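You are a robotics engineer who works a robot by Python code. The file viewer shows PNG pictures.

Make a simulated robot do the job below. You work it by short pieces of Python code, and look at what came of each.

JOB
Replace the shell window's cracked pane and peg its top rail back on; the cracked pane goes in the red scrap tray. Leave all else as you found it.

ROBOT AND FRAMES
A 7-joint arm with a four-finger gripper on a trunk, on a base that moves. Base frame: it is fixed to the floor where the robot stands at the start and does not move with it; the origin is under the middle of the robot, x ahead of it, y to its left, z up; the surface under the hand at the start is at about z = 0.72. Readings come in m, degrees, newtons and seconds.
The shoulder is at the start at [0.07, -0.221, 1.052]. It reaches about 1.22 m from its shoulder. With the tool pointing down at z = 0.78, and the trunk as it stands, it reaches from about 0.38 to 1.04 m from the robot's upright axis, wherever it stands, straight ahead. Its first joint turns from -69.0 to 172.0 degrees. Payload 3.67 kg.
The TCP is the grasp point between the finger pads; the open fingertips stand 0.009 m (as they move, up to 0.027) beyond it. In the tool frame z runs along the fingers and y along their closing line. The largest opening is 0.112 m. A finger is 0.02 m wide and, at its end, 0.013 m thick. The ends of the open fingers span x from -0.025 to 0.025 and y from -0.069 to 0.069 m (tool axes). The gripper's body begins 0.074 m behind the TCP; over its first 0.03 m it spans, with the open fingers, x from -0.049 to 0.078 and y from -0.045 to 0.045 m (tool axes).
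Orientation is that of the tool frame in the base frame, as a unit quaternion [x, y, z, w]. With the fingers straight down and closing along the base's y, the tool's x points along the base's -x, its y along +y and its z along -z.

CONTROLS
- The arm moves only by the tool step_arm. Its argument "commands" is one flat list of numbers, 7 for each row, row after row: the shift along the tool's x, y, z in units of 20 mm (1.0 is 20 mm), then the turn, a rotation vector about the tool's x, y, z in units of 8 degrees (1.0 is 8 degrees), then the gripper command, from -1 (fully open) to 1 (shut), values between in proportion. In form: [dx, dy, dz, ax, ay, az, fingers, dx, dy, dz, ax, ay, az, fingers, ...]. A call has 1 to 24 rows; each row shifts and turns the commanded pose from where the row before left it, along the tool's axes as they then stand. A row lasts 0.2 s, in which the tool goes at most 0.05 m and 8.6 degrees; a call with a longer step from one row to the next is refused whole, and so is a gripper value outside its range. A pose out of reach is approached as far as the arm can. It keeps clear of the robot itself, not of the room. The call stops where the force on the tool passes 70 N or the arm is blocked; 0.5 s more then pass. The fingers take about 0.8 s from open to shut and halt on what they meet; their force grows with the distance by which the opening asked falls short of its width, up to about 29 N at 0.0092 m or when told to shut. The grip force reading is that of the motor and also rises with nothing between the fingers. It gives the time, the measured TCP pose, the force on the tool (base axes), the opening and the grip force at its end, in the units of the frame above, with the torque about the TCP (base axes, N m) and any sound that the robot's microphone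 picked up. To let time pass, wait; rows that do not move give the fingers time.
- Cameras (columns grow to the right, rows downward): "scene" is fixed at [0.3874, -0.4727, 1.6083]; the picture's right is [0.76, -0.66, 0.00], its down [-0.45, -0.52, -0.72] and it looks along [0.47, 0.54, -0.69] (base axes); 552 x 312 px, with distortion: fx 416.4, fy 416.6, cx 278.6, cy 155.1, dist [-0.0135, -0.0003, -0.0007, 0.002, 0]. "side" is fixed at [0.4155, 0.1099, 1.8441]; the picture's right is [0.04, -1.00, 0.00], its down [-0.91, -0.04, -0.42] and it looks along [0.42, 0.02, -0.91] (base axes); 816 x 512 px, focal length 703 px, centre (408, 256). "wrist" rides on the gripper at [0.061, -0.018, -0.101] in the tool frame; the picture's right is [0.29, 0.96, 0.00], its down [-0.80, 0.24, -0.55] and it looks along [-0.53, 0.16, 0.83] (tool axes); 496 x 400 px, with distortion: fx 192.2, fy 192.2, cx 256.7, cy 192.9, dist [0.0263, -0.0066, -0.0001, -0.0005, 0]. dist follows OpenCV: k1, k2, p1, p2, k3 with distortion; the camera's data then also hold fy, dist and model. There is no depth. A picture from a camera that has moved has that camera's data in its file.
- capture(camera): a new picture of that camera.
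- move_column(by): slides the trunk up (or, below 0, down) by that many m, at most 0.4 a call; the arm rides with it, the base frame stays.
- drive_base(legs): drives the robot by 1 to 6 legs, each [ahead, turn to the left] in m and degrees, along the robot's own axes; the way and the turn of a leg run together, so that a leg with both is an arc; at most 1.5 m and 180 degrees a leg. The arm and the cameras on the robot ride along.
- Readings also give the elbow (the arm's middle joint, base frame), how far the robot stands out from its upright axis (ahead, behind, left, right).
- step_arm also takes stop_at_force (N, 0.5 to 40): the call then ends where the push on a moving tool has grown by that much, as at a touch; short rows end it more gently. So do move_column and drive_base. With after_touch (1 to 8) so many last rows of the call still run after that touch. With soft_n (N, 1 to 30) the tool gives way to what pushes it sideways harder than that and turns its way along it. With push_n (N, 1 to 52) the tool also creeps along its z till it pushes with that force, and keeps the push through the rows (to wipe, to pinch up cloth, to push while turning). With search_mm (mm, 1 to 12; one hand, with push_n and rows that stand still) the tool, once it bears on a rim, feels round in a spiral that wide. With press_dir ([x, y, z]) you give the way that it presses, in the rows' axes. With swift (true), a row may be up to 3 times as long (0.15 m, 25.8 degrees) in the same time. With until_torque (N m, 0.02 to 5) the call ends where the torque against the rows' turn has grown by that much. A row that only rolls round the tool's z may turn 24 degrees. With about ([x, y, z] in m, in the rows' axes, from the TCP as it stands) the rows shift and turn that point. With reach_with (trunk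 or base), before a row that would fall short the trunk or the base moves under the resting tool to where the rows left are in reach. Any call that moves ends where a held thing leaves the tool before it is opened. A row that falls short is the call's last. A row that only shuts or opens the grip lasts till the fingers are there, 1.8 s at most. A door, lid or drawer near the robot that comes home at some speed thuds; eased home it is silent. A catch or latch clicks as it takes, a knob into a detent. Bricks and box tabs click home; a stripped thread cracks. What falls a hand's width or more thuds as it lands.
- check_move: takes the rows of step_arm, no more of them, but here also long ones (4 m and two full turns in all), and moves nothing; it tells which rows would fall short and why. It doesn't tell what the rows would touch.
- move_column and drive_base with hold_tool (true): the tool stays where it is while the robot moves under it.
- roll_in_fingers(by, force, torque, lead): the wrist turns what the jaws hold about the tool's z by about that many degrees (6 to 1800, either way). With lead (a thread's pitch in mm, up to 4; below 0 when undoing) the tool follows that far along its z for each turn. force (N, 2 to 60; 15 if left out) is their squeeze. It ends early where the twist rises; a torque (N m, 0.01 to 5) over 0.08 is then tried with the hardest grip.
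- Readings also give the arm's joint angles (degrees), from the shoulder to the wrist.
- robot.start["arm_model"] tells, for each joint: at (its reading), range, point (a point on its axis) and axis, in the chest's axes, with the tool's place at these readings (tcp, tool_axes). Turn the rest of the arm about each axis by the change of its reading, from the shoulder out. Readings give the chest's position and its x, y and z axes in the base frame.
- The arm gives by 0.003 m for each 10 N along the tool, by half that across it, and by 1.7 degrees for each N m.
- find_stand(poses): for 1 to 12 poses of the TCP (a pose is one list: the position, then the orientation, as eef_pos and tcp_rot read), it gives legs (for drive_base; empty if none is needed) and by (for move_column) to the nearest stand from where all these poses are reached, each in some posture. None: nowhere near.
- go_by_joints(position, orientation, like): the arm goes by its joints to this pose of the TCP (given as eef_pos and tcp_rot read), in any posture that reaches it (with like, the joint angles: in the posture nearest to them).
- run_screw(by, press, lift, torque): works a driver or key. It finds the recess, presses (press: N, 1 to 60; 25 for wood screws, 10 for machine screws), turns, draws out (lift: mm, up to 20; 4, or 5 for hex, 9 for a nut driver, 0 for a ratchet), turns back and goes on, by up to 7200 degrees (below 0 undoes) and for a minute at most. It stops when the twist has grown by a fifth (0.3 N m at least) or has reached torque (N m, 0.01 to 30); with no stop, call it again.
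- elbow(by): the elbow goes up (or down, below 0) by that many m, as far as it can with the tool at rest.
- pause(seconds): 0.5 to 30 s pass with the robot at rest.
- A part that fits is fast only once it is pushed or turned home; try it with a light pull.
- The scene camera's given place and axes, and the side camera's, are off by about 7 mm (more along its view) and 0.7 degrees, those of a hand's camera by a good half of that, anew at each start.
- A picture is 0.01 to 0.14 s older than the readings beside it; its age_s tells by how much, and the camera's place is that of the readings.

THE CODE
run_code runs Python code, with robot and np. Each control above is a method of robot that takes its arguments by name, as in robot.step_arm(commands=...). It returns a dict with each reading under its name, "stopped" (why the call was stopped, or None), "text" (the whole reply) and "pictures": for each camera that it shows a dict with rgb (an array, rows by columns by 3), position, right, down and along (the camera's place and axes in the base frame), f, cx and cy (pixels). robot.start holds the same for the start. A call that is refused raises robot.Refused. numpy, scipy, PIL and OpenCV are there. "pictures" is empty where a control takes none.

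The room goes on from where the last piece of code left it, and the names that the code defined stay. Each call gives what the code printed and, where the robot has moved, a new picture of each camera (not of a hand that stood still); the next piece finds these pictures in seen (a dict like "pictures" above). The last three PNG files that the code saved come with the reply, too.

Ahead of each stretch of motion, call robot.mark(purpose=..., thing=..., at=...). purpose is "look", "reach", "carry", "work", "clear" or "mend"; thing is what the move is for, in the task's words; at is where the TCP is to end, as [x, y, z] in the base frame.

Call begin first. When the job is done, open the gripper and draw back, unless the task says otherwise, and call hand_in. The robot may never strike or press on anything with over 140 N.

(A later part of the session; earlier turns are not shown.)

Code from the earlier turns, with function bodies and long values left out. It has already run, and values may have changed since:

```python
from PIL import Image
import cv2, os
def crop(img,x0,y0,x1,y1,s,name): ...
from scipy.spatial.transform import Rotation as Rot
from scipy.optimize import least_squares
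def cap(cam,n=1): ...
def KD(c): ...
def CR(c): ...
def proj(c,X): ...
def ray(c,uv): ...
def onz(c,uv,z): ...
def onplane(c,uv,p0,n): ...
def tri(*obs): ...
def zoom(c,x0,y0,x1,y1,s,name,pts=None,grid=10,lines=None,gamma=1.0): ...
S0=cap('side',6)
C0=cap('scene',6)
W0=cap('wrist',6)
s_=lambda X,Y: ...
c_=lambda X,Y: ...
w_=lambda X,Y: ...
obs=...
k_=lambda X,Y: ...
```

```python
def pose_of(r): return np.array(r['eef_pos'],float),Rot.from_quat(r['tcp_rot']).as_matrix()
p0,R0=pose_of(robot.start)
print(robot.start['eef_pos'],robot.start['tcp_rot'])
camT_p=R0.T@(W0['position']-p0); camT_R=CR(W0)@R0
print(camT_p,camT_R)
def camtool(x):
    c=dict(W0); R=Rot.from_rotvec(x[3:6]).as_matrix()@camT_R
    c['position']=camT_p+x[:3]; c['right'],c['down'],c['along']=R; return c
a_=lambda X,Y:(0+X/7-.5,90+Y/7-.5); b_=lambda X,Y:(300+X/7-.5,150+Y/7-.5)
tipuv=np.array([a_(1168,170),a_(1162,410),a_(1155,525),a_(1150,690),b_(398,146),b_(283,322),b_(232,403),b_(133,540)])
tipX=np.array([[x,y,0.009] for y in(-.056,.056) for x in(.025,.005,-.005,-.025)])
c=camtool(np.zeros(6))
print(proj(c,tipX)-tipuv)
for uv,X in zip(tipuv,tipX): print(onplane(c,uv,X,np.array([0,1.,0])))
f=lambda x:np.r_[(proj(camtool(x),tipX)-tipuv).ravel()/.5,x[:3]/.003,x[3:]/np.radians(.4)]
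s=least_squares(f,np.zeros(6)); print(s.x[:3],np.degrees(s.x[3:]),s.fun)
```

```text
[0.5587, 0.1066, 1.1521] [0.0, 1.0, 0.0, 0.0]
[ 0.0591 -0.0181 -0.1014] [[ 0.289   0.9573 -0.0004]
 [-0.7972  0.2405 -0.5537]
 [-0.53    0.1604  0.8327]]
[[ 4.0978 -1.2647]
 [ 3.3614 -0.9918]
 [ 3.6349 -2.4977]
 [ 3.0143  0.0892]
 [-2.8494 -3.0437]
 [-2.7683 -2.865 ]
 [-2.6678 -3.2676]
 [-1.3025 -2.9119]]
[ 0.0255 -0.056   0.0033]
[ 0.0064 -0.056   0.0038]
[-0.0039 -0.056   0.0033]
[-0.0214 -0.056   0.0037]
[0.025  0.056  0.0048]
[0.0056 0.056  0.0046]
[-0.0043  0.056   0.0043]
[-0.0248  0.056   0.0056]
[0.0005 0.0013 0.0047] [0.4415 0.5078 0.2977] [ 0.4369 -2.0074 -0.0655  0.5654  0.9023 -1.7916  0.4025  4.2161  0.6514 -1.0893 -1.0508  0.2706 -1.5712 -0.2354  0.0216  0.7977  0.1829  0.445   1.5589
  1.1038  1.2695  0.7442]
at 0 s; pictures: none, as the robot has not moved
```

```python
from scipy.spatial.transform import Slerp
Z=np.array([0,0,1.])
def Rdown(yaw_deg,tilt=0):
    # fingers down; yaw 0: tool x along -x (camera on the robot's side); tilt>0 leans the fingers toward tool -x
    return Rot.from_euler('z',yaw_deg,degrees=True).as_matrix()@np.diag([-1.,1,-1])@Rot.from_euler('y',-tilt,degrees=True).as_matrix()
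G=lambda w:float(np.clip(1-w/0.056,-1,1))
class St: pass
st=St(); st.r=robot.start; st.p,st.R=pose_of(robot.start); st.g=-1.
def rows_from(poses,p=None,R=None):
    p=st.p if p is None else p; R=st.R if R is None else R; out=[]
    for q,Q,g in poses:
        out+=list(R.T@(q-p)/.02)+list(np.degrees(Rot.from_matrix(R.T@Q).as_rotvec())/8)+[g]; p,R=q,Q
    return [float(v) for v in out]
def plan(way,v=.04,w=7.5,g=None,blend=0.0,ease=True,gfrom=0.,gto=1.,nmin=1):
    # way: list of (p,R); corners rounded by blend (m)
    ps=[st.p]+[np.array(a,float) for a,b in way]; Rs=[st.R]+[b for a,b in way]
    cost=[max(np.linalg.norm(ps[i+1]-ps[i])/v,np.degrees(Rot.from_matrix(Rs[i].T@Rs[i+1]).magnitude())/w,1e-6) for i in range(len(way))]
    T=np.r_[0,np.cumsum(cost)]; sl=Slerp(T,Rot.from_matrix(np.array(Rs))); ps=np.array(ps)
    lin=lambda t:np.array([np.interp(t,T,ps[:,k]) for k in range(3)])
    def at(t):
        h=min(blend/v,t,T[-1]-t)
        if h<=1e-9: return lin(t)
        return np.mean([lin(t+a) for a in np.linspace(-h,h,21)],0)
    L=T[-1]
    if ease and L>2:
        n=int(np.ceil(L+1.2)); wt=np.ones(n); wt[0]=.5; wt[-1]=.3
    else:
        n=max(nmin,int(np.ceil(L-1e-6))); wt=np.ones(n)
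    ts=np.cumsum(wt)/wt.sum()*L; g=st.g if g is None else g; out=[]
    for t in ts:
        t=min(t,L); a=np.clip((t/L-gfrom)/max(gto-gfrom,1e-6),0,1)
        out.append((at(t),sl([t]).as_matrix()[0],st.g+(g-st.g)*a))
    return out
def show(r):
    print('t',r['t'],'p',r['eef_pos'],'F',r['wrist_force'],'M',r['moment'],'w',r['gripper_width'],'ff',r['finger_force'],'stop',r['stopped'])
    for l in r['text'].split('\n'):
        if any(k in l.lower() for k in('sound','heard','click','thud','short','felt','sank','search')): print('   >>',l)
def run(poses,**kw):
    for i in range(0,len(poses),24):
        ch=poses[i:i+24]; r=robot.step_arm(commands=rows_from(ch),**kw); st.r=r; st.g=ch[-1][2]
        st.p,st.R=pose_of(r); show(r)
        print('   err mm',(st.p-ch[-1][0])*1000,'deg',np.degrees(Rot.from_matrix(st.R@ch[-1][1].T).as_rotvec()),'J',r['joint angles'])
        if r['stopped']: break
    return r
def chk(way):
    r=robot.check_move(commands=rows_from([(np.array(a,float),b,st.g) for a,b in way])); print(r['text'])
yaw=13.5
chk([((.76,.055,1.01),Rdown(yaw)),((.77,.06,.97),Rdown(yaw)),((.72,.0,.75),Rdown(yaw)),((.8,-.24,.97),Rdown(yaw)),((.85,-.23,.97),Rdown(yaw)),((.86,-.08,1.05),Rdown(yaw+90)),((.86,-.08,.97),Rdown(yaw+90)),((.85,-.04,1.2),Rdown(yaw+90))])
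chk([((.86,-.08,1.05),Rdown(yaw-90)),((.86,-.08,.97),Rdown(yaw-90)),((.76,-.1,.77),Rdown(yaw-90)),((.85,-.04,1.2),Rdown(yaw-90)),((.64,.155,.95),Rdown(-28))])
```

```text
every row is in reach
every row is in reach
at 0 s; pictures: scene, wrist, side
```

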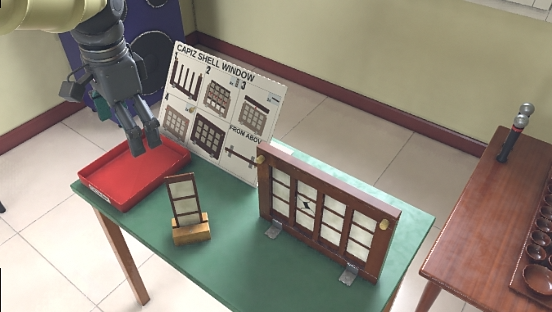

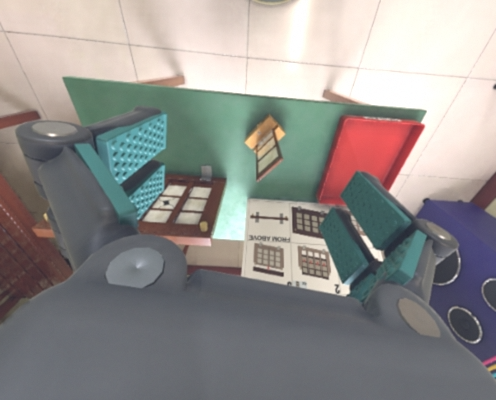

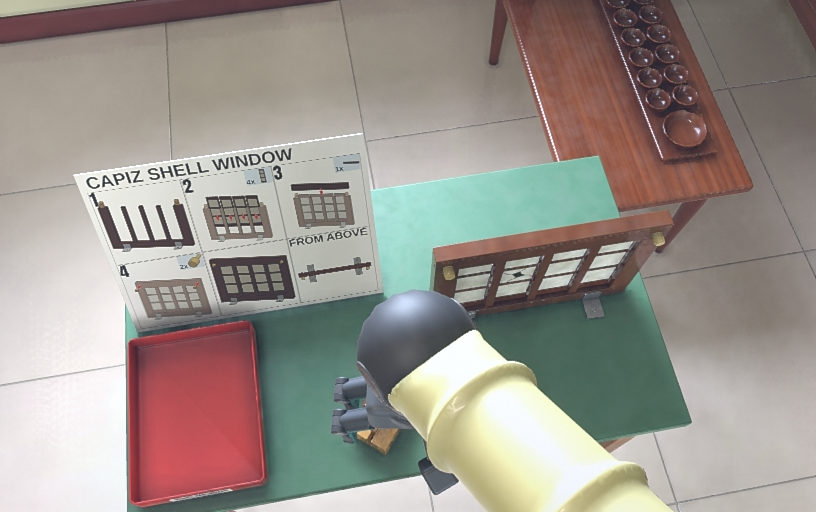

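```python
robot.mark(purpose='reach',thing='left peg of the top rail',at=[0.783,0.061,0.97])
r=run(plan([((.735,.05,1.03),Rdown(13.5))],g=G(.08)))
print(r['text'])
def snap(n=4):
    d=dict(W=cap('wrist',n),S=cap('side',n),C=cap('scene',n)); d['p'],d['R']=st.p.copy(),st.R.copy(); d['w']=st.r['gripper_width']; return d
V1=snap()
print(V1['R'].T@(V1['W']['position']-V1['p']))
zoom(V1['W'],0,0,496,400,3,'a.png',gamma=.8,grid=20)
```

```text
t 2.4 p [0.7352, 0.0491, 1.0311] F [-0.8, 0.3, -0.4] M [0.03, 0.04, 0.05] w 0.0801 ff 0.0 stop None
   err mm [ 0.2 -0.9  1.1] deg [0.0869 0.241  0.1673] J [146.2, -0.1, 31.4, 92.4, -19.5, -59.4, 23.6]
t: 2.4
eef_pos: [0.7352, 0.0491, 1.0311]
tcp_rot: [-0.119, 0.993, 0.001, -0.002]
wrist_force: [-0.8, 0.3, -0.4]
moment: [0.03, 0.04, 0.05]
gripper_width: 0.0801
finger_force: 0.0
joint angles: [146.2, -0.1, 31.4, 92.4, -19.5, -59.4, 23.6]
elbow: [0.3852, -0.1999, 1.4664]
joints allow a turn about the tool's z of: [70.0, -230.0]
trunk travel left (down, up): [-0.5, 0.34]
robot x, y, heading: [-0.0009, -0.0017, 0.2]
stands out: [0.803, 0.28, 0.3, 0.3]
chest position: [0.0001, -0.0011, 1.053]
chest axes: [[1.0, 0.0, -0.0002], [0.0, 1.0, 0.0005], [0.0002, -0.0005, 1.0]]
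[ 0.0597 -0.02   -0.1003]
at 2 s; pictures: scene, wrist, side, a.png
```

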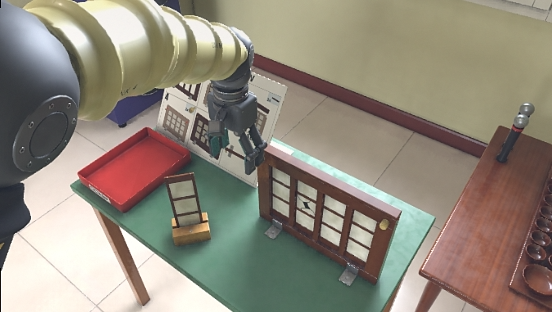

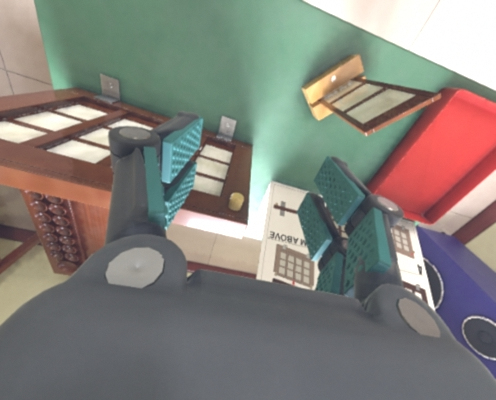

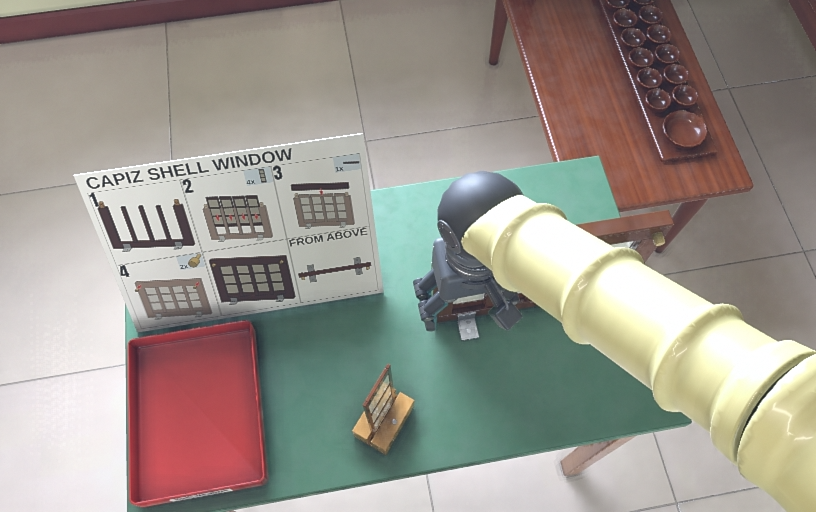

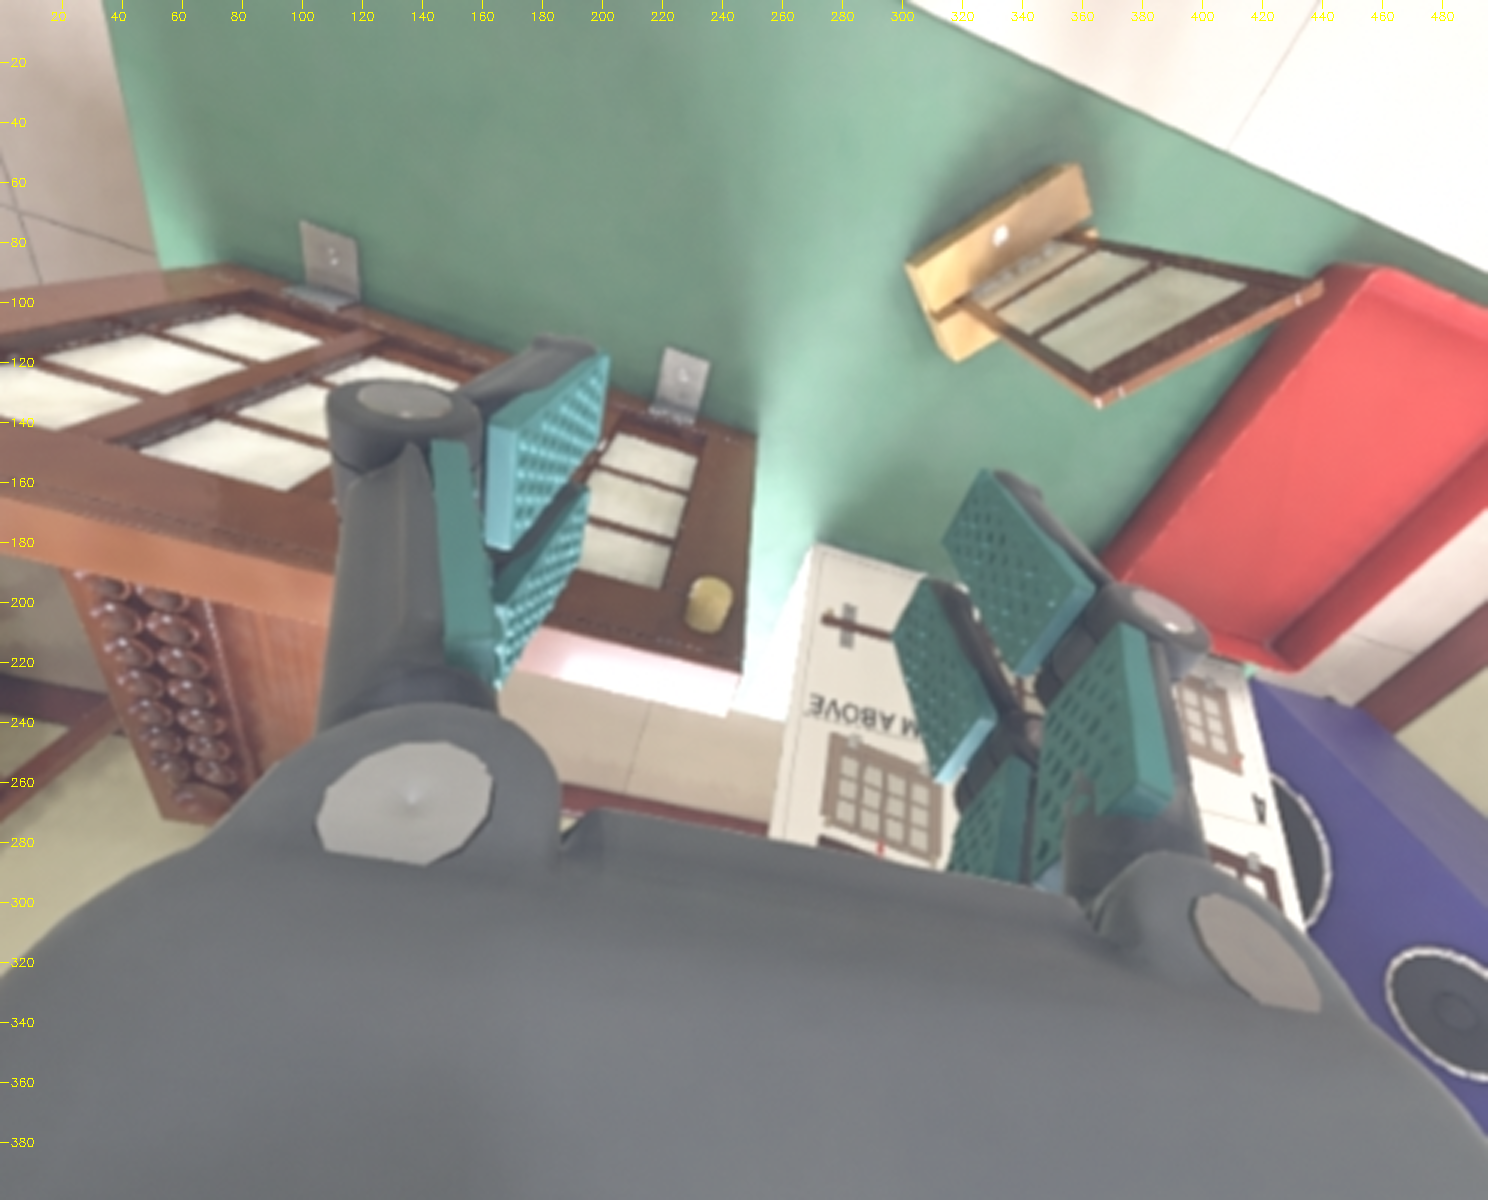

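```python
zoom(V1['W'],150,105,270,245,9,'a.png',gamma=.8)
zoom(V1['W'],285,40,450,240,6,'b.png',gamma=.8)
zoom(V1['S'],340,295,500,465,7,'c.png',gamma=.8)
```

```text
at 2 s; pictures: a.png, b.png, c.png
```

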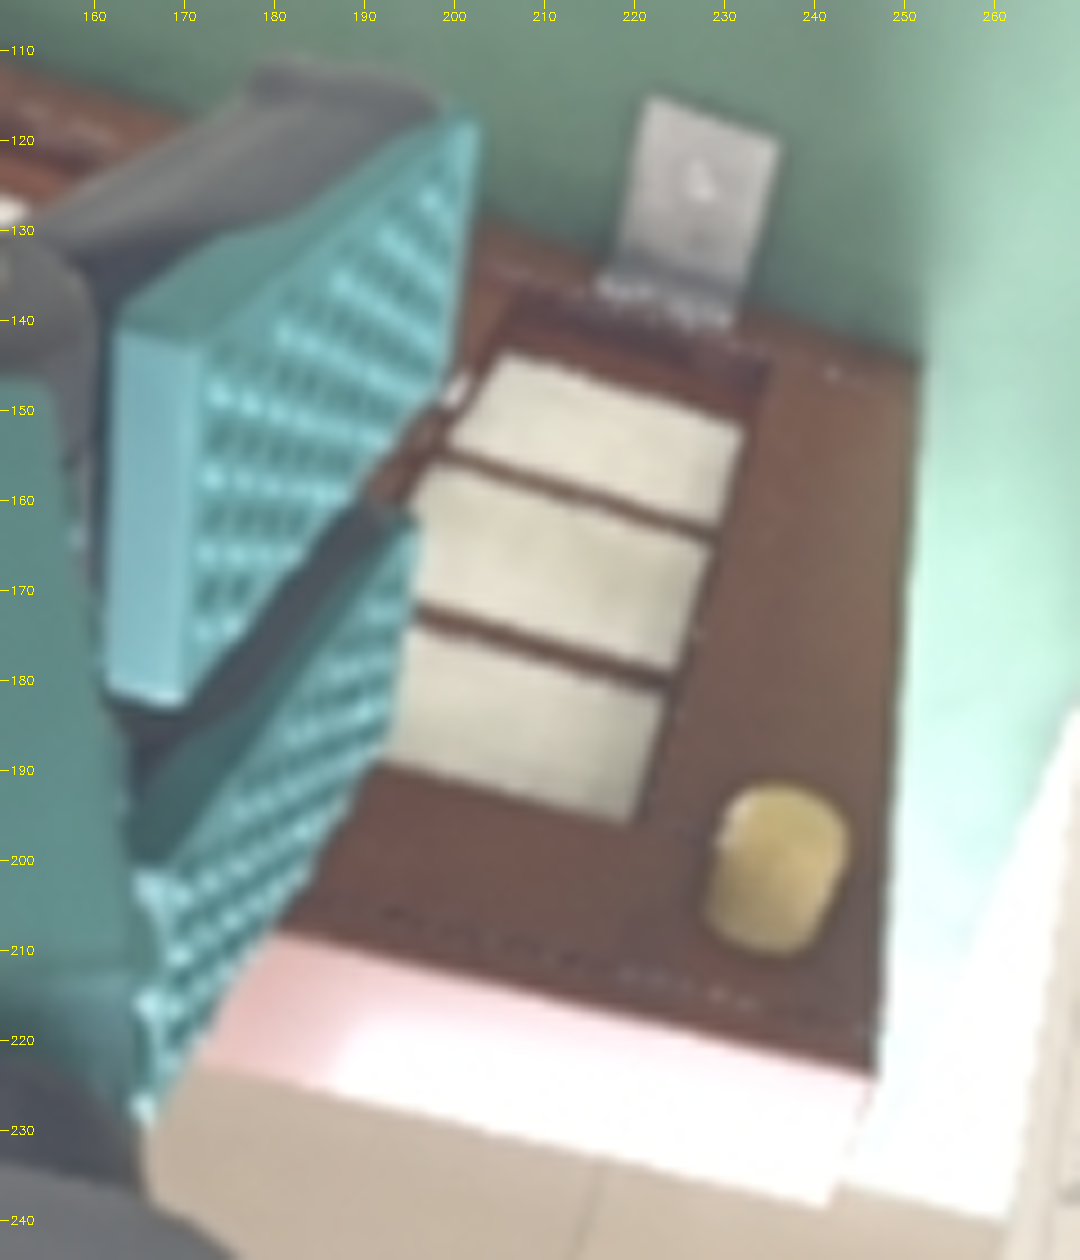

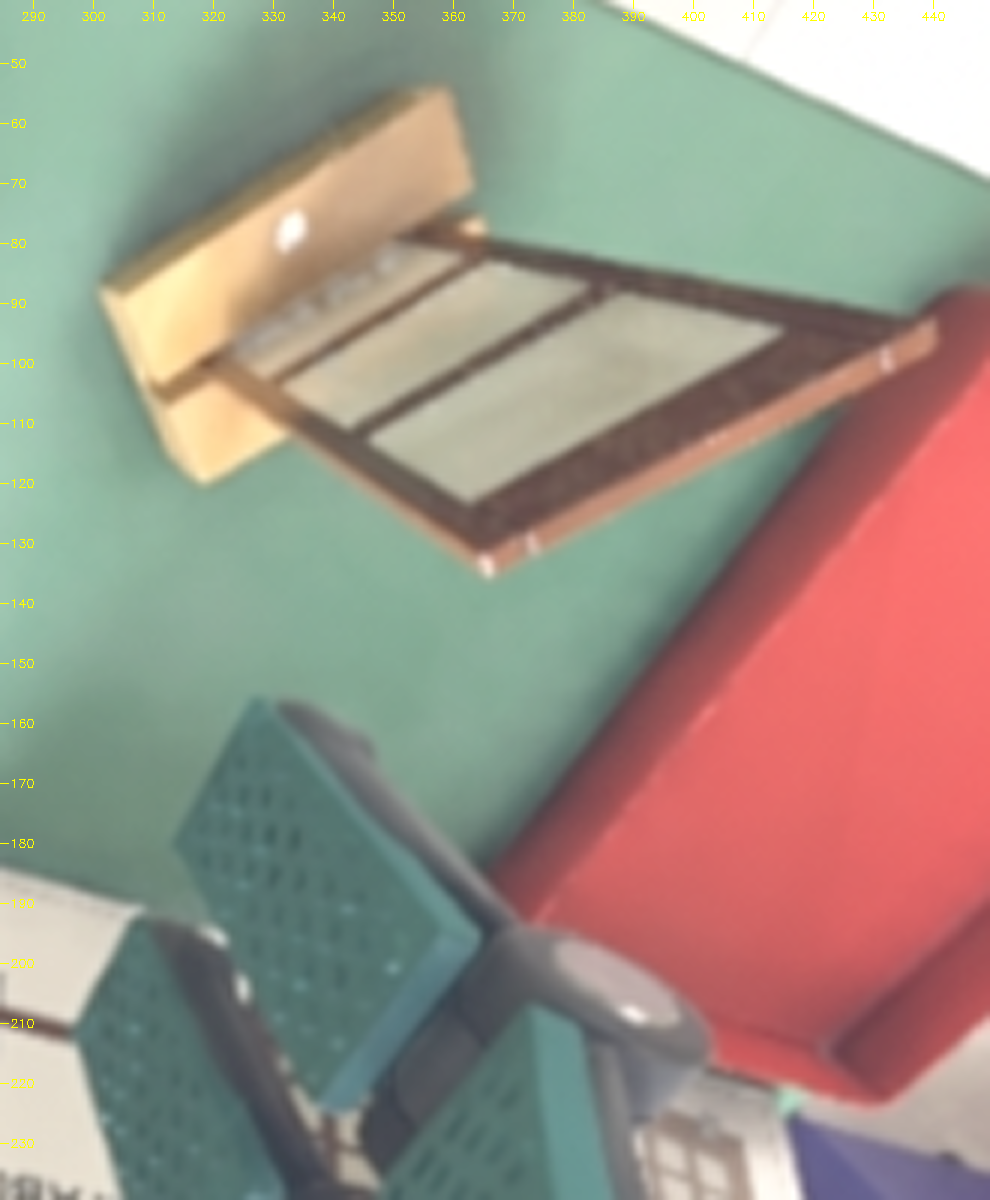

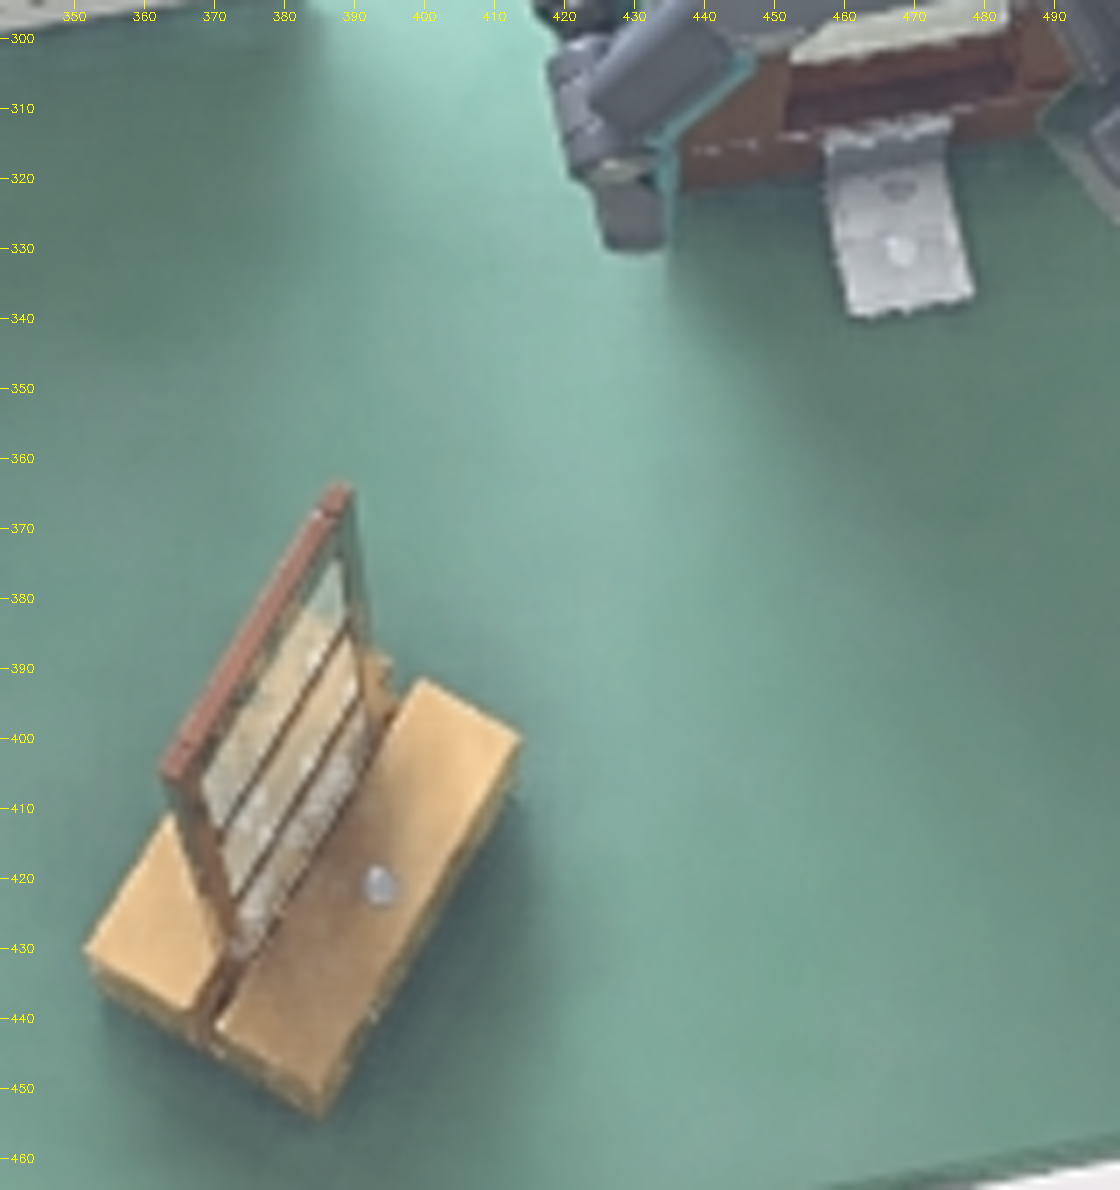

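```python
zoom(V1['W'],0,60,160,200,8,'a.png',gamma=.8)
zoom(V1['C'],195,80,295,180,10,'b.png',gamma=.7)
zoom(W0,50,60,440,140,4,'c.png',gamma=.9)
```

```text
at 2 s; pictures: a.png, b.png, c.png
```

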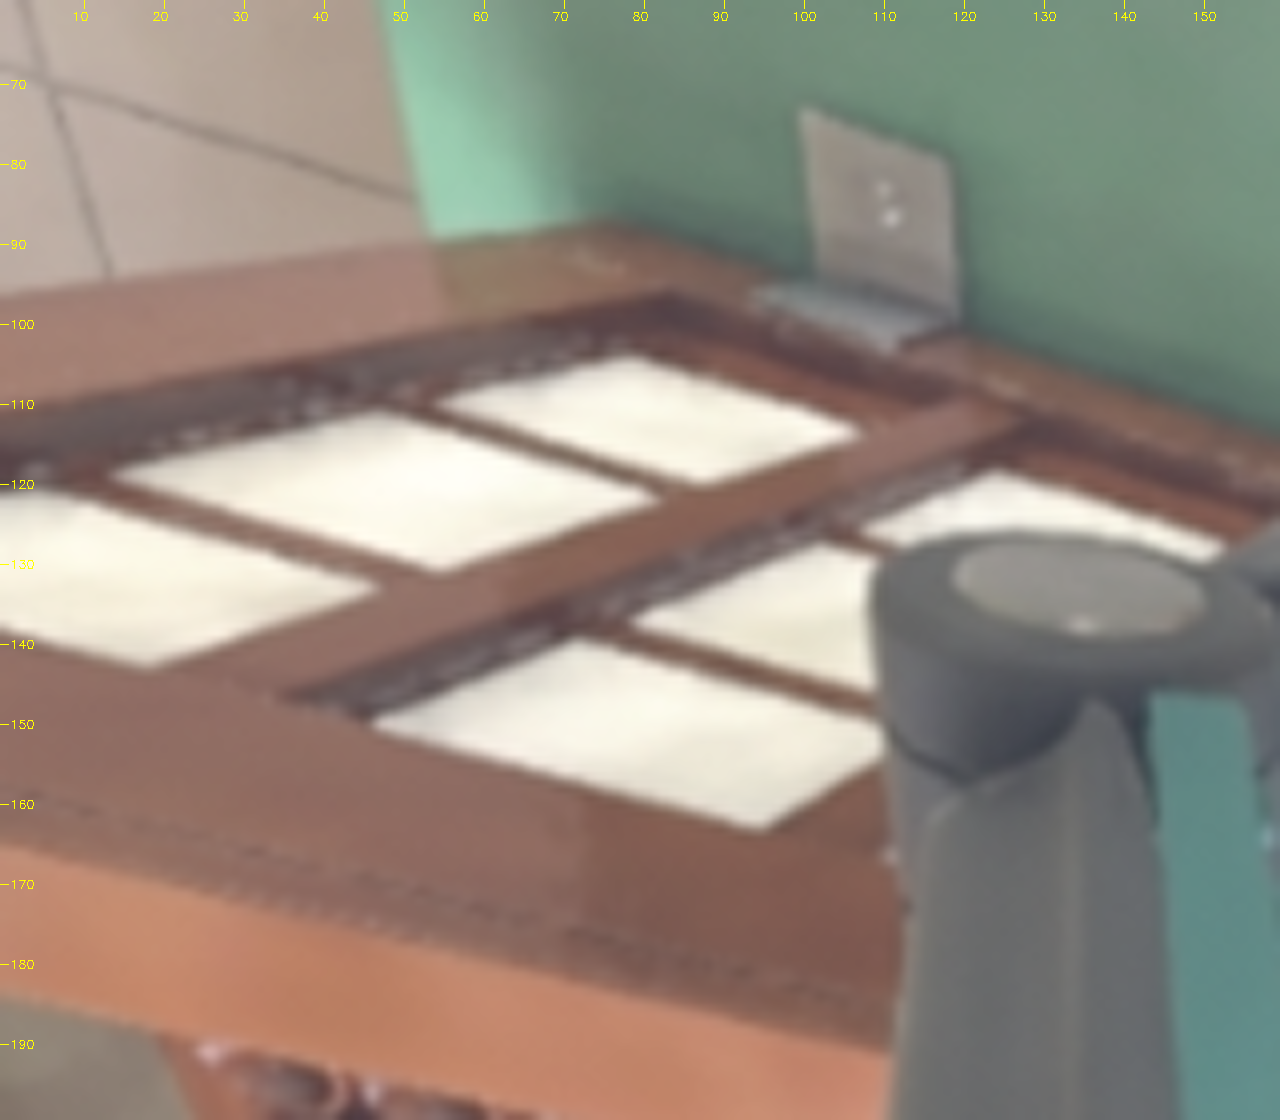

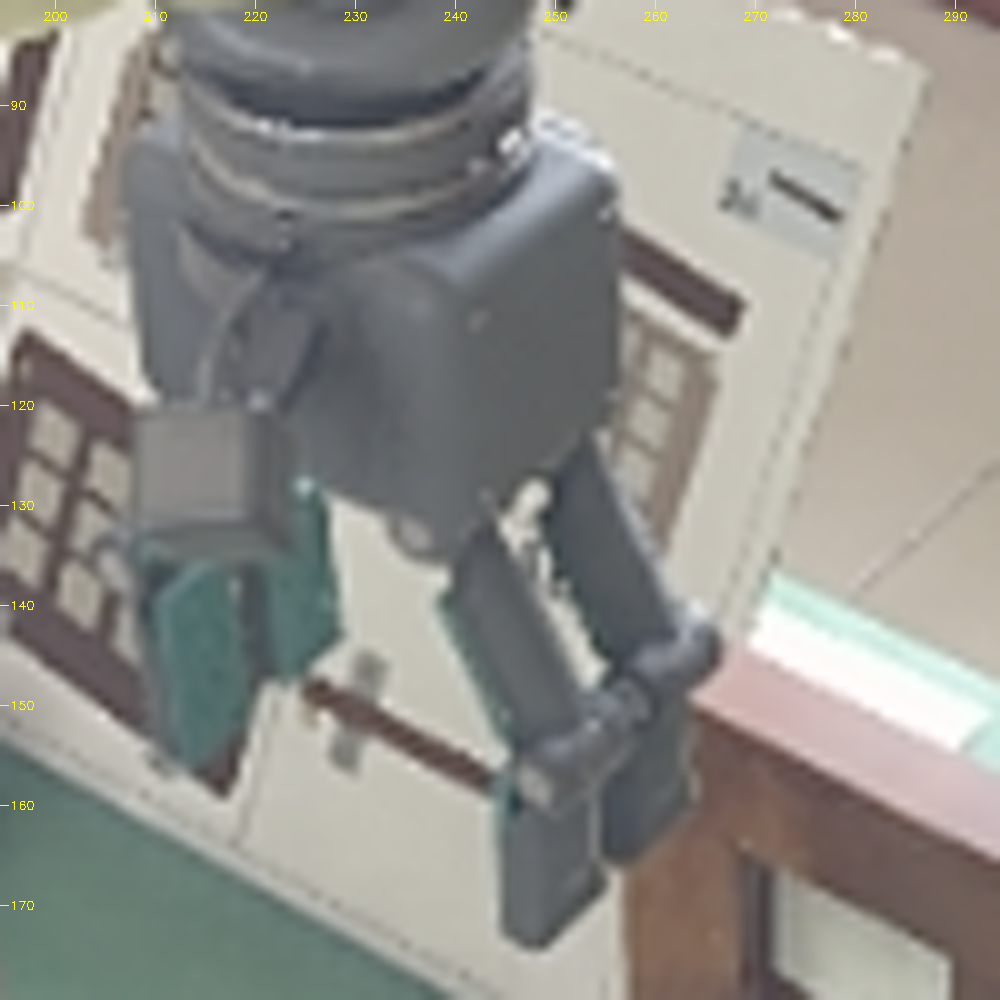

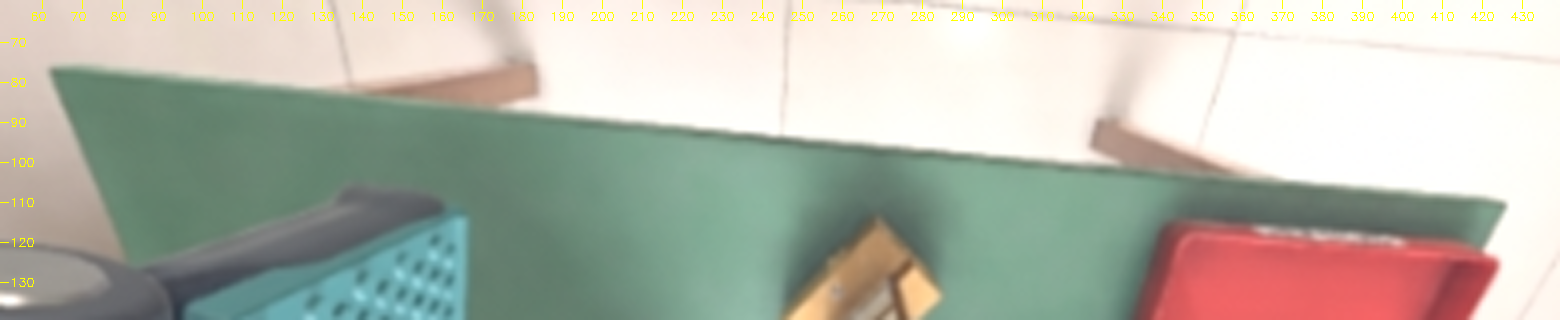

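```python
def Zm(x0,y0,s): return lambda X,Y:(x0+X/s-.5,y0+Y/s-.5)
a1=Zm(150,105,9); b1=Zm(285,40,6); c1=Zm(340,295,7); d1=Zm(0,60,8); e1=Zm(195,80,10); f0=Zm(50,60,4); g0=Zm(0,100,5)
V0=dict(W=W0,S=S0,C=C0,p=p0,R=R0,w=.112)
views={'W0':V0,'W1':V1}
OB=[] # (view,point,uv,sigma)
def ob(v,**k):
    for n,uv in k.items(): OB.append((v,n,np.array(uv[:2],float),uv[2] if len(uv)>2 else .5))
ob('S',TFL=s_(97,373),TBL=s_(79,289),TBR=s_(1490,60),TFR=s_(1522,146),BFR=s_(1226,549)+(1,),crack=s_(588,447),pegL=s_(173,438),pegR=s_(1432,233),bRi=s_(1004,712),bRo=s_(1108,697),
   bLo=c1(849,318),bLi=c1(974,297),spL=c1(172,776),spR=c1(343,484),screw=c1(380,886),stA=c1(522,738),stD=c1(83,949),tFR=(691,423,1),card=(383,293,1))
ob('C',TFL=c_(83,116),TBL=c_(120,80),TBR=c_(1098,568),TFR=c_(1064,618),BFR=c_(912,1085)+(1,),BFL=c_(105,603),crack=c_(431,528),pegL=c_(108,205),pegR=c_(974,661),bRi=c_(655,1048),bRo=c_(730,1094),
   bLo=c_(137,728),bLi=c_(200,765),spL=k_(108,152),spR=k_(466,90),screw=k_(430,793),stA=k_(655,787),stD=k_(198,641),tFL=g0(350,430),card=g0(1277,440))
ob('W0',TFL=w_(563,965),TBL=w_(568,1024),BFL=w_(676,548),crack=w_(254,718),pegL=w_(517,886),bLo=w_(573,460),bLi=w_(497,460),spL=w_(1071,411),spR=w_(890,572),screw=w_(903,231),stA=w_(801,298),stD=w_(1090,238),tFR=f0(50,69),tFL=f0(1506,203),card=w_(826,688))
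ob('W1',TFL=a1(877,1076),TBL=a1(828,1209),BFL=a1(924,360),pegL=a1(776,869),bLo=a1(780,142),bLi=a1(650,94),bRo=d1(801,105),bRi=d1(948,157),BFR=d1(612,220)+(1,),spL=b1(936,328),spR=b1(483,572),screw=b1(290,230),stA=b1(120,296)+(1,),card=(270.5,181.3,1))
FO=[] # finger corners (view,x,side,uv)
for uv,X in zip(tipuv,tipX): FO.append(('W0',X[0],np.sign(X[1]),uv))
FO+=[('W1',.025,-1,a1(478,124)),('W1',.005,-1,a1(447,387)),('W1',-.005,-1,a1(420,520)),('W1',-.025,-1,a1(392,735)),('W1',.025,1,b1(256,697)),('W1',.005,1,b1(172,846)),('W1',-.005,1,b1(138,919)),('W1',-.025,1,b1(76,1032))]
par=dict(win=np.array([.85,-.08,.72,np.radians(13.5)]),dim=np.array([.17,.25,.022]),peg=np.array([.008,.154,.02]),br=np.array([.045,.09,.12]),
  eS=np.zeros(6),eC=np.zeros(6),eW=np.zeros(6),crack=np.array([.85,-.045,.85]),spL=np.array([.612,.171,.936]),spR=np.array([.67,.14,.936]),screw=np.array([.63,.13,.76]),stA=np.array([.66,.1,.76]),stD=np.array([.61,.2,.76]),
  tFR=np.array([.66,-.33]),tFL=np.array([.47,.55]),card=np.array([.867,.17]),n_W0=np.zeros(6),n_W1=np.zeros(6),zt_W0=np.array([.009]),zt_W1=np.array([.02]))
def WF(P,n,u,z):
    x,y,z0,ps=P['win']; return np.array([x+n*np.cos(ps)-u*np.sin(ps),y+n*np.sin(ps)+u*np.cos(ps),z0+z])
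def point(P,n):
    hw,H,T=P['dim']; hl,pu,pz=P['peg']; bl,bi,bo=P['br']
    m=dict(TFL=(0,hw,H),TBL=(T,hw,H),TFR=(0,-hw,H),TBR=(T,-hw,H),BFL=(0,hw,0),BFR=(0,-hw,0),pegL=(-hl,pu,H-pz),pegR=(-hl,-pu,H-pz),bLo=(-bl,bo,.002),bLi=(-bl,bi,.002),bRo=(-bl,-bo,.002),bRi=(-bl,-bi,.002))
    if n in m: return WF(P,*m[n])
    if n in EXTRA: return EXTRA[n](P)
    v=P[n]; return v if len(v)==3 else np.r_[v,P['win'][2]]
EXTRA={}
camT_p=np.array([.061,-.018,-.101])
def pert(c,dp,dr):
    d=dict(c); R=Rot.from_rotvec(dr).as_matrix()@CR(c); d['position']=np.array(c['position'])+dp; d['right'],d['down'],d['along']=R; return d
def wcam(V,P=None,n=np.zeros(6)):
    P=P or par; c=V['W']; Rt=CR(c).T@camT_R
    return pert(c,Rt@P['eW'][:3]+n[:3],P['eW'][3:]+n[3:])
def camof(P,v):
    if v=='S': return pert(S0,P['eS'][:3],P['eS'][3:])
    if v=='C': return pert(C0,P['eC'][:3],P['eC'][3:])
    return wcam(views[v],P,P['n_'+v])
def resid(P):
    cs={v:camof(P,v) for v in ['S','C']+list(views)}; out=[]
    for v,n,uv,sg in OB: out+=list((proj(cs[v],point(P,n))[0]-uv)/sg)
    ct=camtool(P['eW'])
    for v,x,sd,uv in FO: out+=list((proj(ct,[x,sd*views[v]['w']/2,P['zt_'+v][0]])[0]-uv)/1.0)
    for k in('eS','eC'): out+=list(P[k][:3]/.006)+list(P[k][3:]/np.radians(.6))
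    out+=list(P['eW'][:3]/.003)+list(P['eW'][3:]/np.radians(.35))
    for v in views: out+=list(P['n_'+v][:3]/.0007)+list(P['n_'+v][3:]/np.radians(.12))
    out+=[(P['zt_W0'][0]-.009)/.003]+PRI(P)
    return np.array(out)
PRI=lambda P:[(P['win'][2]-.72)/.006]
def solve(verbose=True):
    global par,Sc,Cc
    ks=list(par); sz=np.cumsum([0]+[len(par[k]) for k in ks])
    un=lambda x:{k:x[sz[i]:sz[i+1]] for i,k in enumerate(ks)}
    s=least_squares(lambda x:resid(un(x)),np.concatenate([par[k] for k in ks]),loss='soft_l1',f_scale=1.5,x_scale=.001)
    par=un(s.x); sd=un(np.sqrt(np.diag(np.linalg.pinv(s.jac.T@s.jac)))); Sc=camof(par,'S'); Cc=camof(par,'C')
    print('rms',np.sqrt(np.mean(s.fun**2)))
    if verbose:
        for k in ks: print(k,par[k],'+-',sd[k]*1000)
    for i,(v,n,uv,sg) in enumerate(OB):
        e=s.fun[2*i:2*i+2]*sg
        if np.abs(e).max()>1: print('  big',v,n,e)
    print('yaw',np.degrees(par['win'][3]),'pegL',point(par,'pegL'),'pegR',point(par,'pegR'))
solve()
```

```text
rms 0.5389852123870378
win [ 0.8514 -0.0864  0.719   0.2118] +- [1.7572 1.1458 3.4102 3.5632]
dim [0.1713 0.2528 0.0228] +- [0.8978 1.7104 0.632 ]
peg [0.0091 0.1538 0.0232] +- [0.8473 0.855  1.1985]
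br [0.0391 0.0949 0.1251] +- [0.6866 0.6353 0.7664]
eS [-0.0025 -0.0009  0.0098  0.0012 -0.0058 -0.0014] +- [2.9637 2.5261 4.1156 3.0123 2.6523 3.2107]
eC [ 0.0026  0.0021 -0.0004 -0.0027 -0.0117 -0.0058] +- [3.5212 3.4655 3.7071 3.5514 3.3412 2.9796]
eW [-0.0022  0.0007  0.0029  0.0018  0.0037  0.0035] +- [0.4324 0.404  2.1222 3.0605 2.7287 2.5937]
crack [ 0.8537 -0.0503  0.8522] +- [2.016  1.2292 3.4275]
spL [0.6218 0.1701 0.9335] +- [0.9587 1.0905 2.5639]
spR [0.6804 0.1408 0.9327] +- [0.9793 1.0314 2.6518]
screw [0.6388 0.1335 0.7591] +- [1.2925 1.1888 3.5234]
stA [0.6737 0.1036 0.7588] +- [1.4196 1.1315 3.7822]
stD [0.6227 0.1985 0.7595] +- [1.4633 1.4725 4.0928]
tFR [ 0.6628 -0.3411] +- [2.0675 2.2592]
tFL [0.4751 0.5266] +- [2.0745 3.4378]
card [0.8702 0.165 ] +- [2.1817 1.7413]
n_W0 [ 0.0002 -0.0002  0.0001  0.      0.0008 -0.0001] +- [0.6764 0.6541 0.6442 1.7635 1.7955 1.7679]
n_W1 [-0.0002  0.0002 -0.0001 -0.0002 -0.0007  0.0004] +- [0.681  0.65   0.6491 1.813  1.8466 1.7514]
zt_W0 [0.0078] +- [2.129]
zt_W1 [0.0196] +- [2.2016]
  big S card [-0.8673 -1.3857]
  big W1 card [ 0.4045 -1.0678]
yaw 12.13593371470986 pegL [0.8101 0.062  0.9486] pegR [ 0.8748 -0.2387  0.9486]
at 2 s; pictures: none, as the robot has not moved
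```

```python
# commanded pose is tracked from here on (readings are noisy)
st.p=np.array([.735,.05,1.03]); st.R=Rdown(13.5)
def run(poses,**kw):
    for i in range(0,len(poses),24):
        ch=poses[i:i+24]; r=robot.step_arm(commands=rows_from(ch),**kw); st.r=r; st.g=ch[-1][2]
        st.mp,st.mR=pose_of(r); show(r)
        print('   err mm',(st.mp-ch[-1][0])*1000,'deg',np.degrees(Rot.from_matrix(st.mR@ch[-1][1].T).as_rotvec()),'J',r['joint angles'])
        if r['stopped'] or any(k in kw for k in('push_n','soft_n')): st.p,st.R=st.mp.copy(),st.mR.copy()
        else: st.p,st.R=ch[-1][0].copy(),ch[-1][1].copy()
        if r['stopped']: break
    return r
def snap(n=4):
    d=dict(W=cap('wrist',n),S=cap('side',n),C=cap('scene',n)); d['p'],d['R']=st.mp.copy(),st.mR.copy(); d['cp'],d['cR']=st.p.copy(),st.R.copy(); d['w']=st.r['gripper_width']
    Rt=CR(d['W']).T@camT_R; pt=d['W']['position']-Rt@camT_p; d['pc'],d['Rc']=pt,Rt
    print('   cam-derived tcp - cmd (mm)',(pt-st.p)*1000,'deg',np.degrees(Rot.from_matrix(Rt@st.R.T).as_rotvec()))
    return d
yaw=np.degrees(par['win'][3]); H=par['dim'][1]
tgt=WF(par,-.036,par['peg'][1],H-par['peg'][2]+.022+.024)
r=run(plan([(tgt,Rdown(yaw))],v=.025,g=G(.04)))
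V2=snap()
zoom(V2['W'],170,100,340,280,7,'a.png',gamma=.8)
```

```text
t 3.7 p [0.7837, 0.0573, 0.9949] F [0.1, 0.3, 0.2] M [-0.01, 0.0, -0.05] w 0.0402 ff 0.0 stop None
   err mm [-0.1842  0.921   0.303 ] deg [ 0.0121 -0.114  -0.0759] J [140.5, -2.4, 29.7, 85.8, -19.5, -59.1, 23.2]
   cam-derived tcp - cmd (mm) [ 0.5253 -0.8634  0.4251] deg [ 0.0652 -0.1915 -0.2258]
at 4 s; pictures: scene, wrist, side, a.png
```

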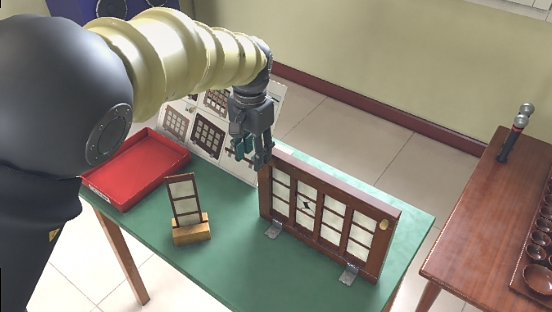

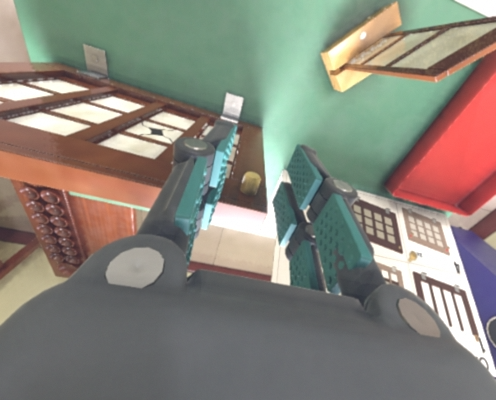

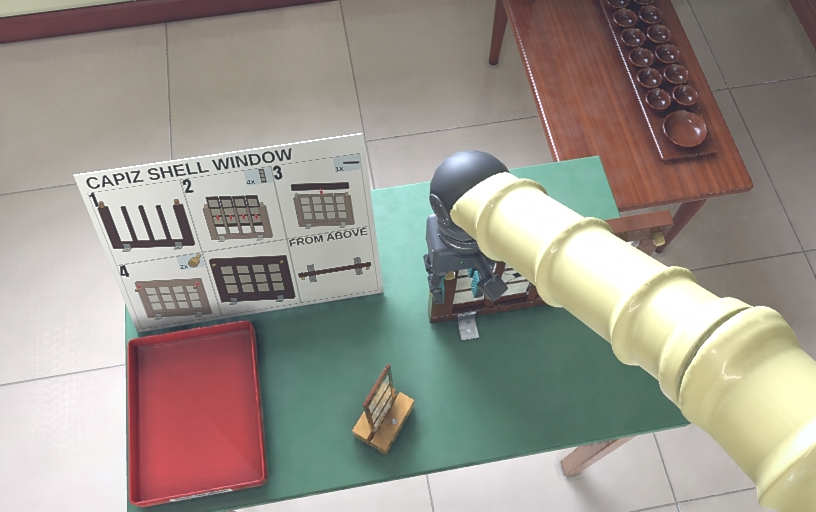

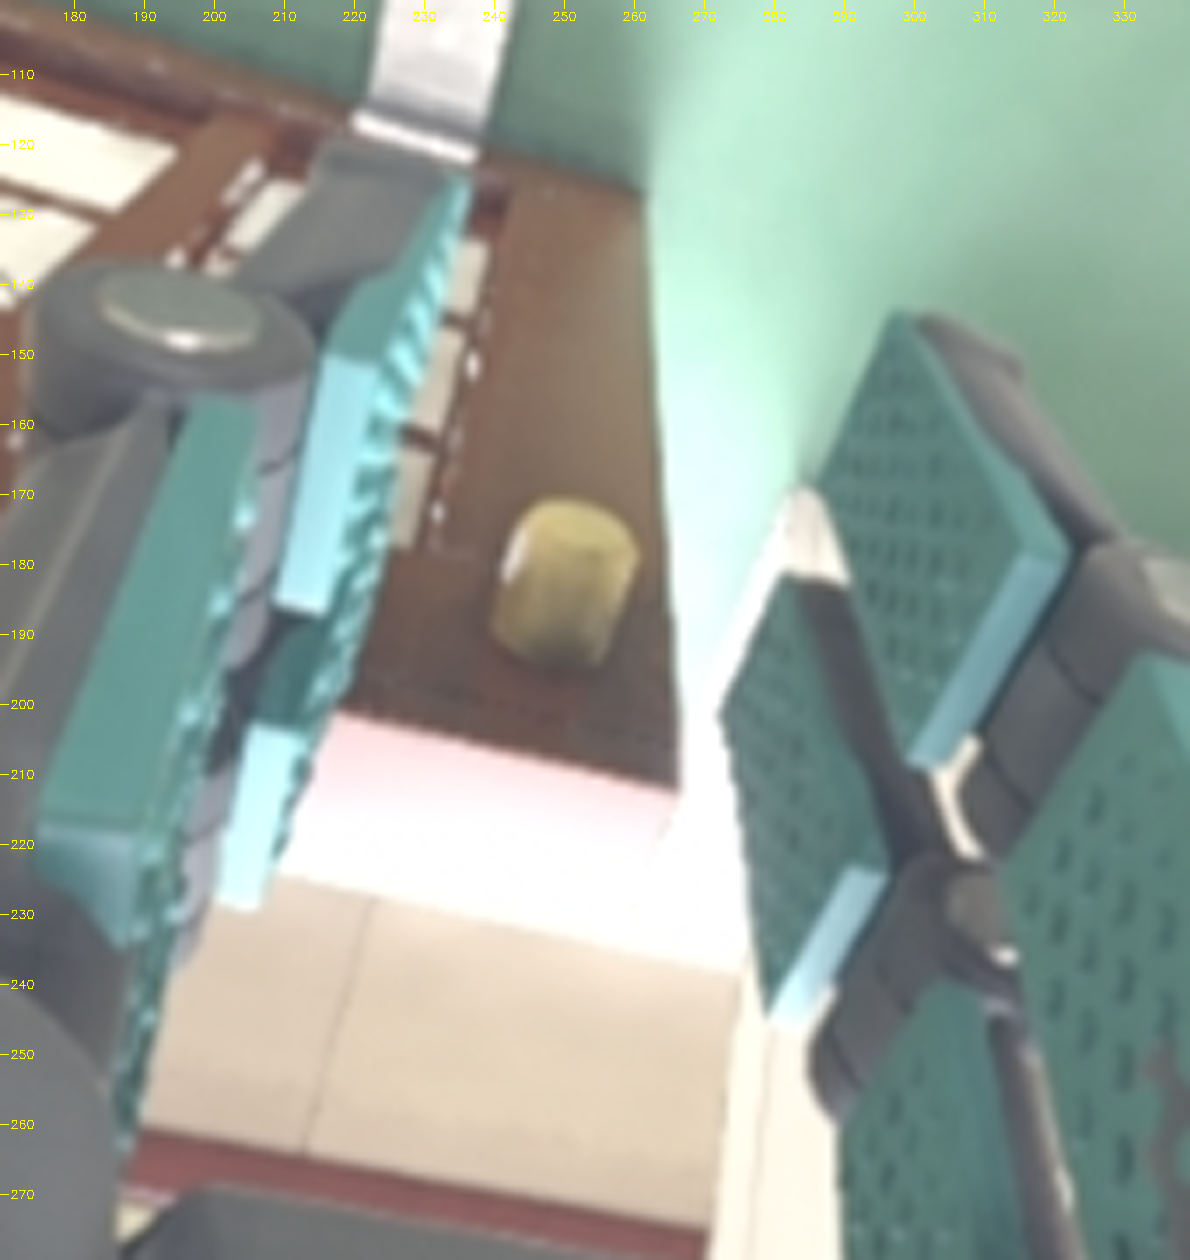

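```python
zoom(V2['W'],70,30,260,150,6,'b.png',gamma=.9)
zoom(V2['W'],310,0,460,105,7,'c.png',gamma=.9)
a2=Zm(170,100,7)
def addview(name,V):
    views[name]=V; par['n_'+name]=np.zeros(6); par['zt_'+name]=np.array([.027])
addview('W2',V2)
ob('W2',TFL=a2(679,794),BFL=a2(645,192),pegL=a2(565,583))
FO+=[('W2',.025,-1,a2(472,184)),('W2',.025,1,a2(893,312)),('W2',-.005,1,a2(785,573)),('W2',-.025,1,a2(718,711))]
solve()
def cyl(c0,ax,r,L,n=12):
    ax=np.array(ax,float)/np.linalg.norm(ax); a=np.cross(ax,Z); a/=np.linalg.norm(a); b=np.cross(ax,a); th=np.linspace(0,2*np.pi,n+1)
    out=[]
    for s in(0,L):
        pts=[c0+ax*s+r*(a*np.cos(t)+b*np.sin(t)) for t in th]; out+=list(zip(pts[:-1],pts[1:]))
    return out
def L2(c,segs): return [(proj(c,a)[0],proj(c,b)[0]) for a,b in segs]
def axes_():
    ps=par['win'][3]; return np.array([np.cos(ps),np.sin(ps),0]),np.array([-np.sin(ps),np.cos(ps),0])
N,U=axes_(); c=camof(par,'W2')
zoom(V2['W'],225,155,280,220,16,'a.png',gamma=.8,lines=L2(c,cyl(point(par,'pegL')-N*.008,N,.008,.016)+[(point(par,'TFL'),point(par,'TFR')),(point(par,'TFL'),point(par,'BFL'))]))
```

```text
rms 0.5341372811697226
win [ 0.8508 -0.0862  0.7196  0.2116] +- [1.469  0.9191 3.3191 3.4094]
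dim [0.171  0.2527 0.0226] +- [0.8438 1.6764 0.6108]
peg [0.0094 0.1536 0.0232] +- [0.8061 0.7952 1.1881]
br [0.039  0.0948 0.1249] +- [0.6407 0.614  0.7373]
eS [-0.0025 -0.001   0.009   0.0012 -0.0057 -0.0017] +- [2.9439 2.4884 3.9725 2.9112 2.5521 3.0575]
eC [ 0.0026  0.0031 -0.0008 -0.0026 -0.0119 -0.0059] +- [3.4561 3.3187 3.652  3.4857 3.256  2.8489]
eW [-0.0021  0.0007  0.0029  0.0019  0.0039  0.0033] +- [0.3863 0.3636 2.1125 2.6932 2.4385 2.4439]
crack [ 0.853  -0.0502  0.8527] +- [1.7952 1.0415 3.3588]
spL [0.6216 0.1701 0.9338] +- [0.8132 1.0452 2.5311]
spR [0.6801 0.1408 0.9331] +- [0.8151 0.9656 2.619 ]
screw [0.6385 0.1335 0.7597] +- [1.0633 1.1235 3.459 ]
stA [0.6734 0.1036 0.7593] +- [1.2059 1.0501 3.7178]
stD [0.6224 0.1984 0.7601] +- [1.2893 1.4167 4.0367]
tFR [ 0.6624 -0.3406] +- [1.8692 2.0989]
tFL [0.4751 0.5262] +- [1.9258 3.3045]
card [0.8697 0.1649] +- [1.9207 1.6119]
n_W0 [ 0.0002 -0.0002  0.     -0.0001  0.0007 -0.0001] +- [0.6662 0.641  0.6396 1.7252 1.7157 1.7577]
n_W1 [-0.0005  0.0003 -0.0001 -0.0004 -0.001   0.0004] +- [0.6406 0.5768 0.6054 1.744  1.7946 1.7341]
zt_W0 [0.0078] +- [2.1214]
zt_W1 [0.0196] +- [2.1934]
n_W2 [ 0.0002 -0.0001 -0.      0.0003  0.0003  0.0001] +- [0.6248 0.5779 0.645  1.8676 1.889  2.0411]
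zt_W2 [0.025] +- [2.3382]
  big S card [-0.869  -1.3747]
  big W1 card [ 0.3967 -1.0614]
yaw 12.125199484861374 pegL [0.8094 0.0621 0.949 ] pegR [ 0.8739 -0.2383  0.949 ]
at 4 s; pictures: b.png, c.png, a.png
```

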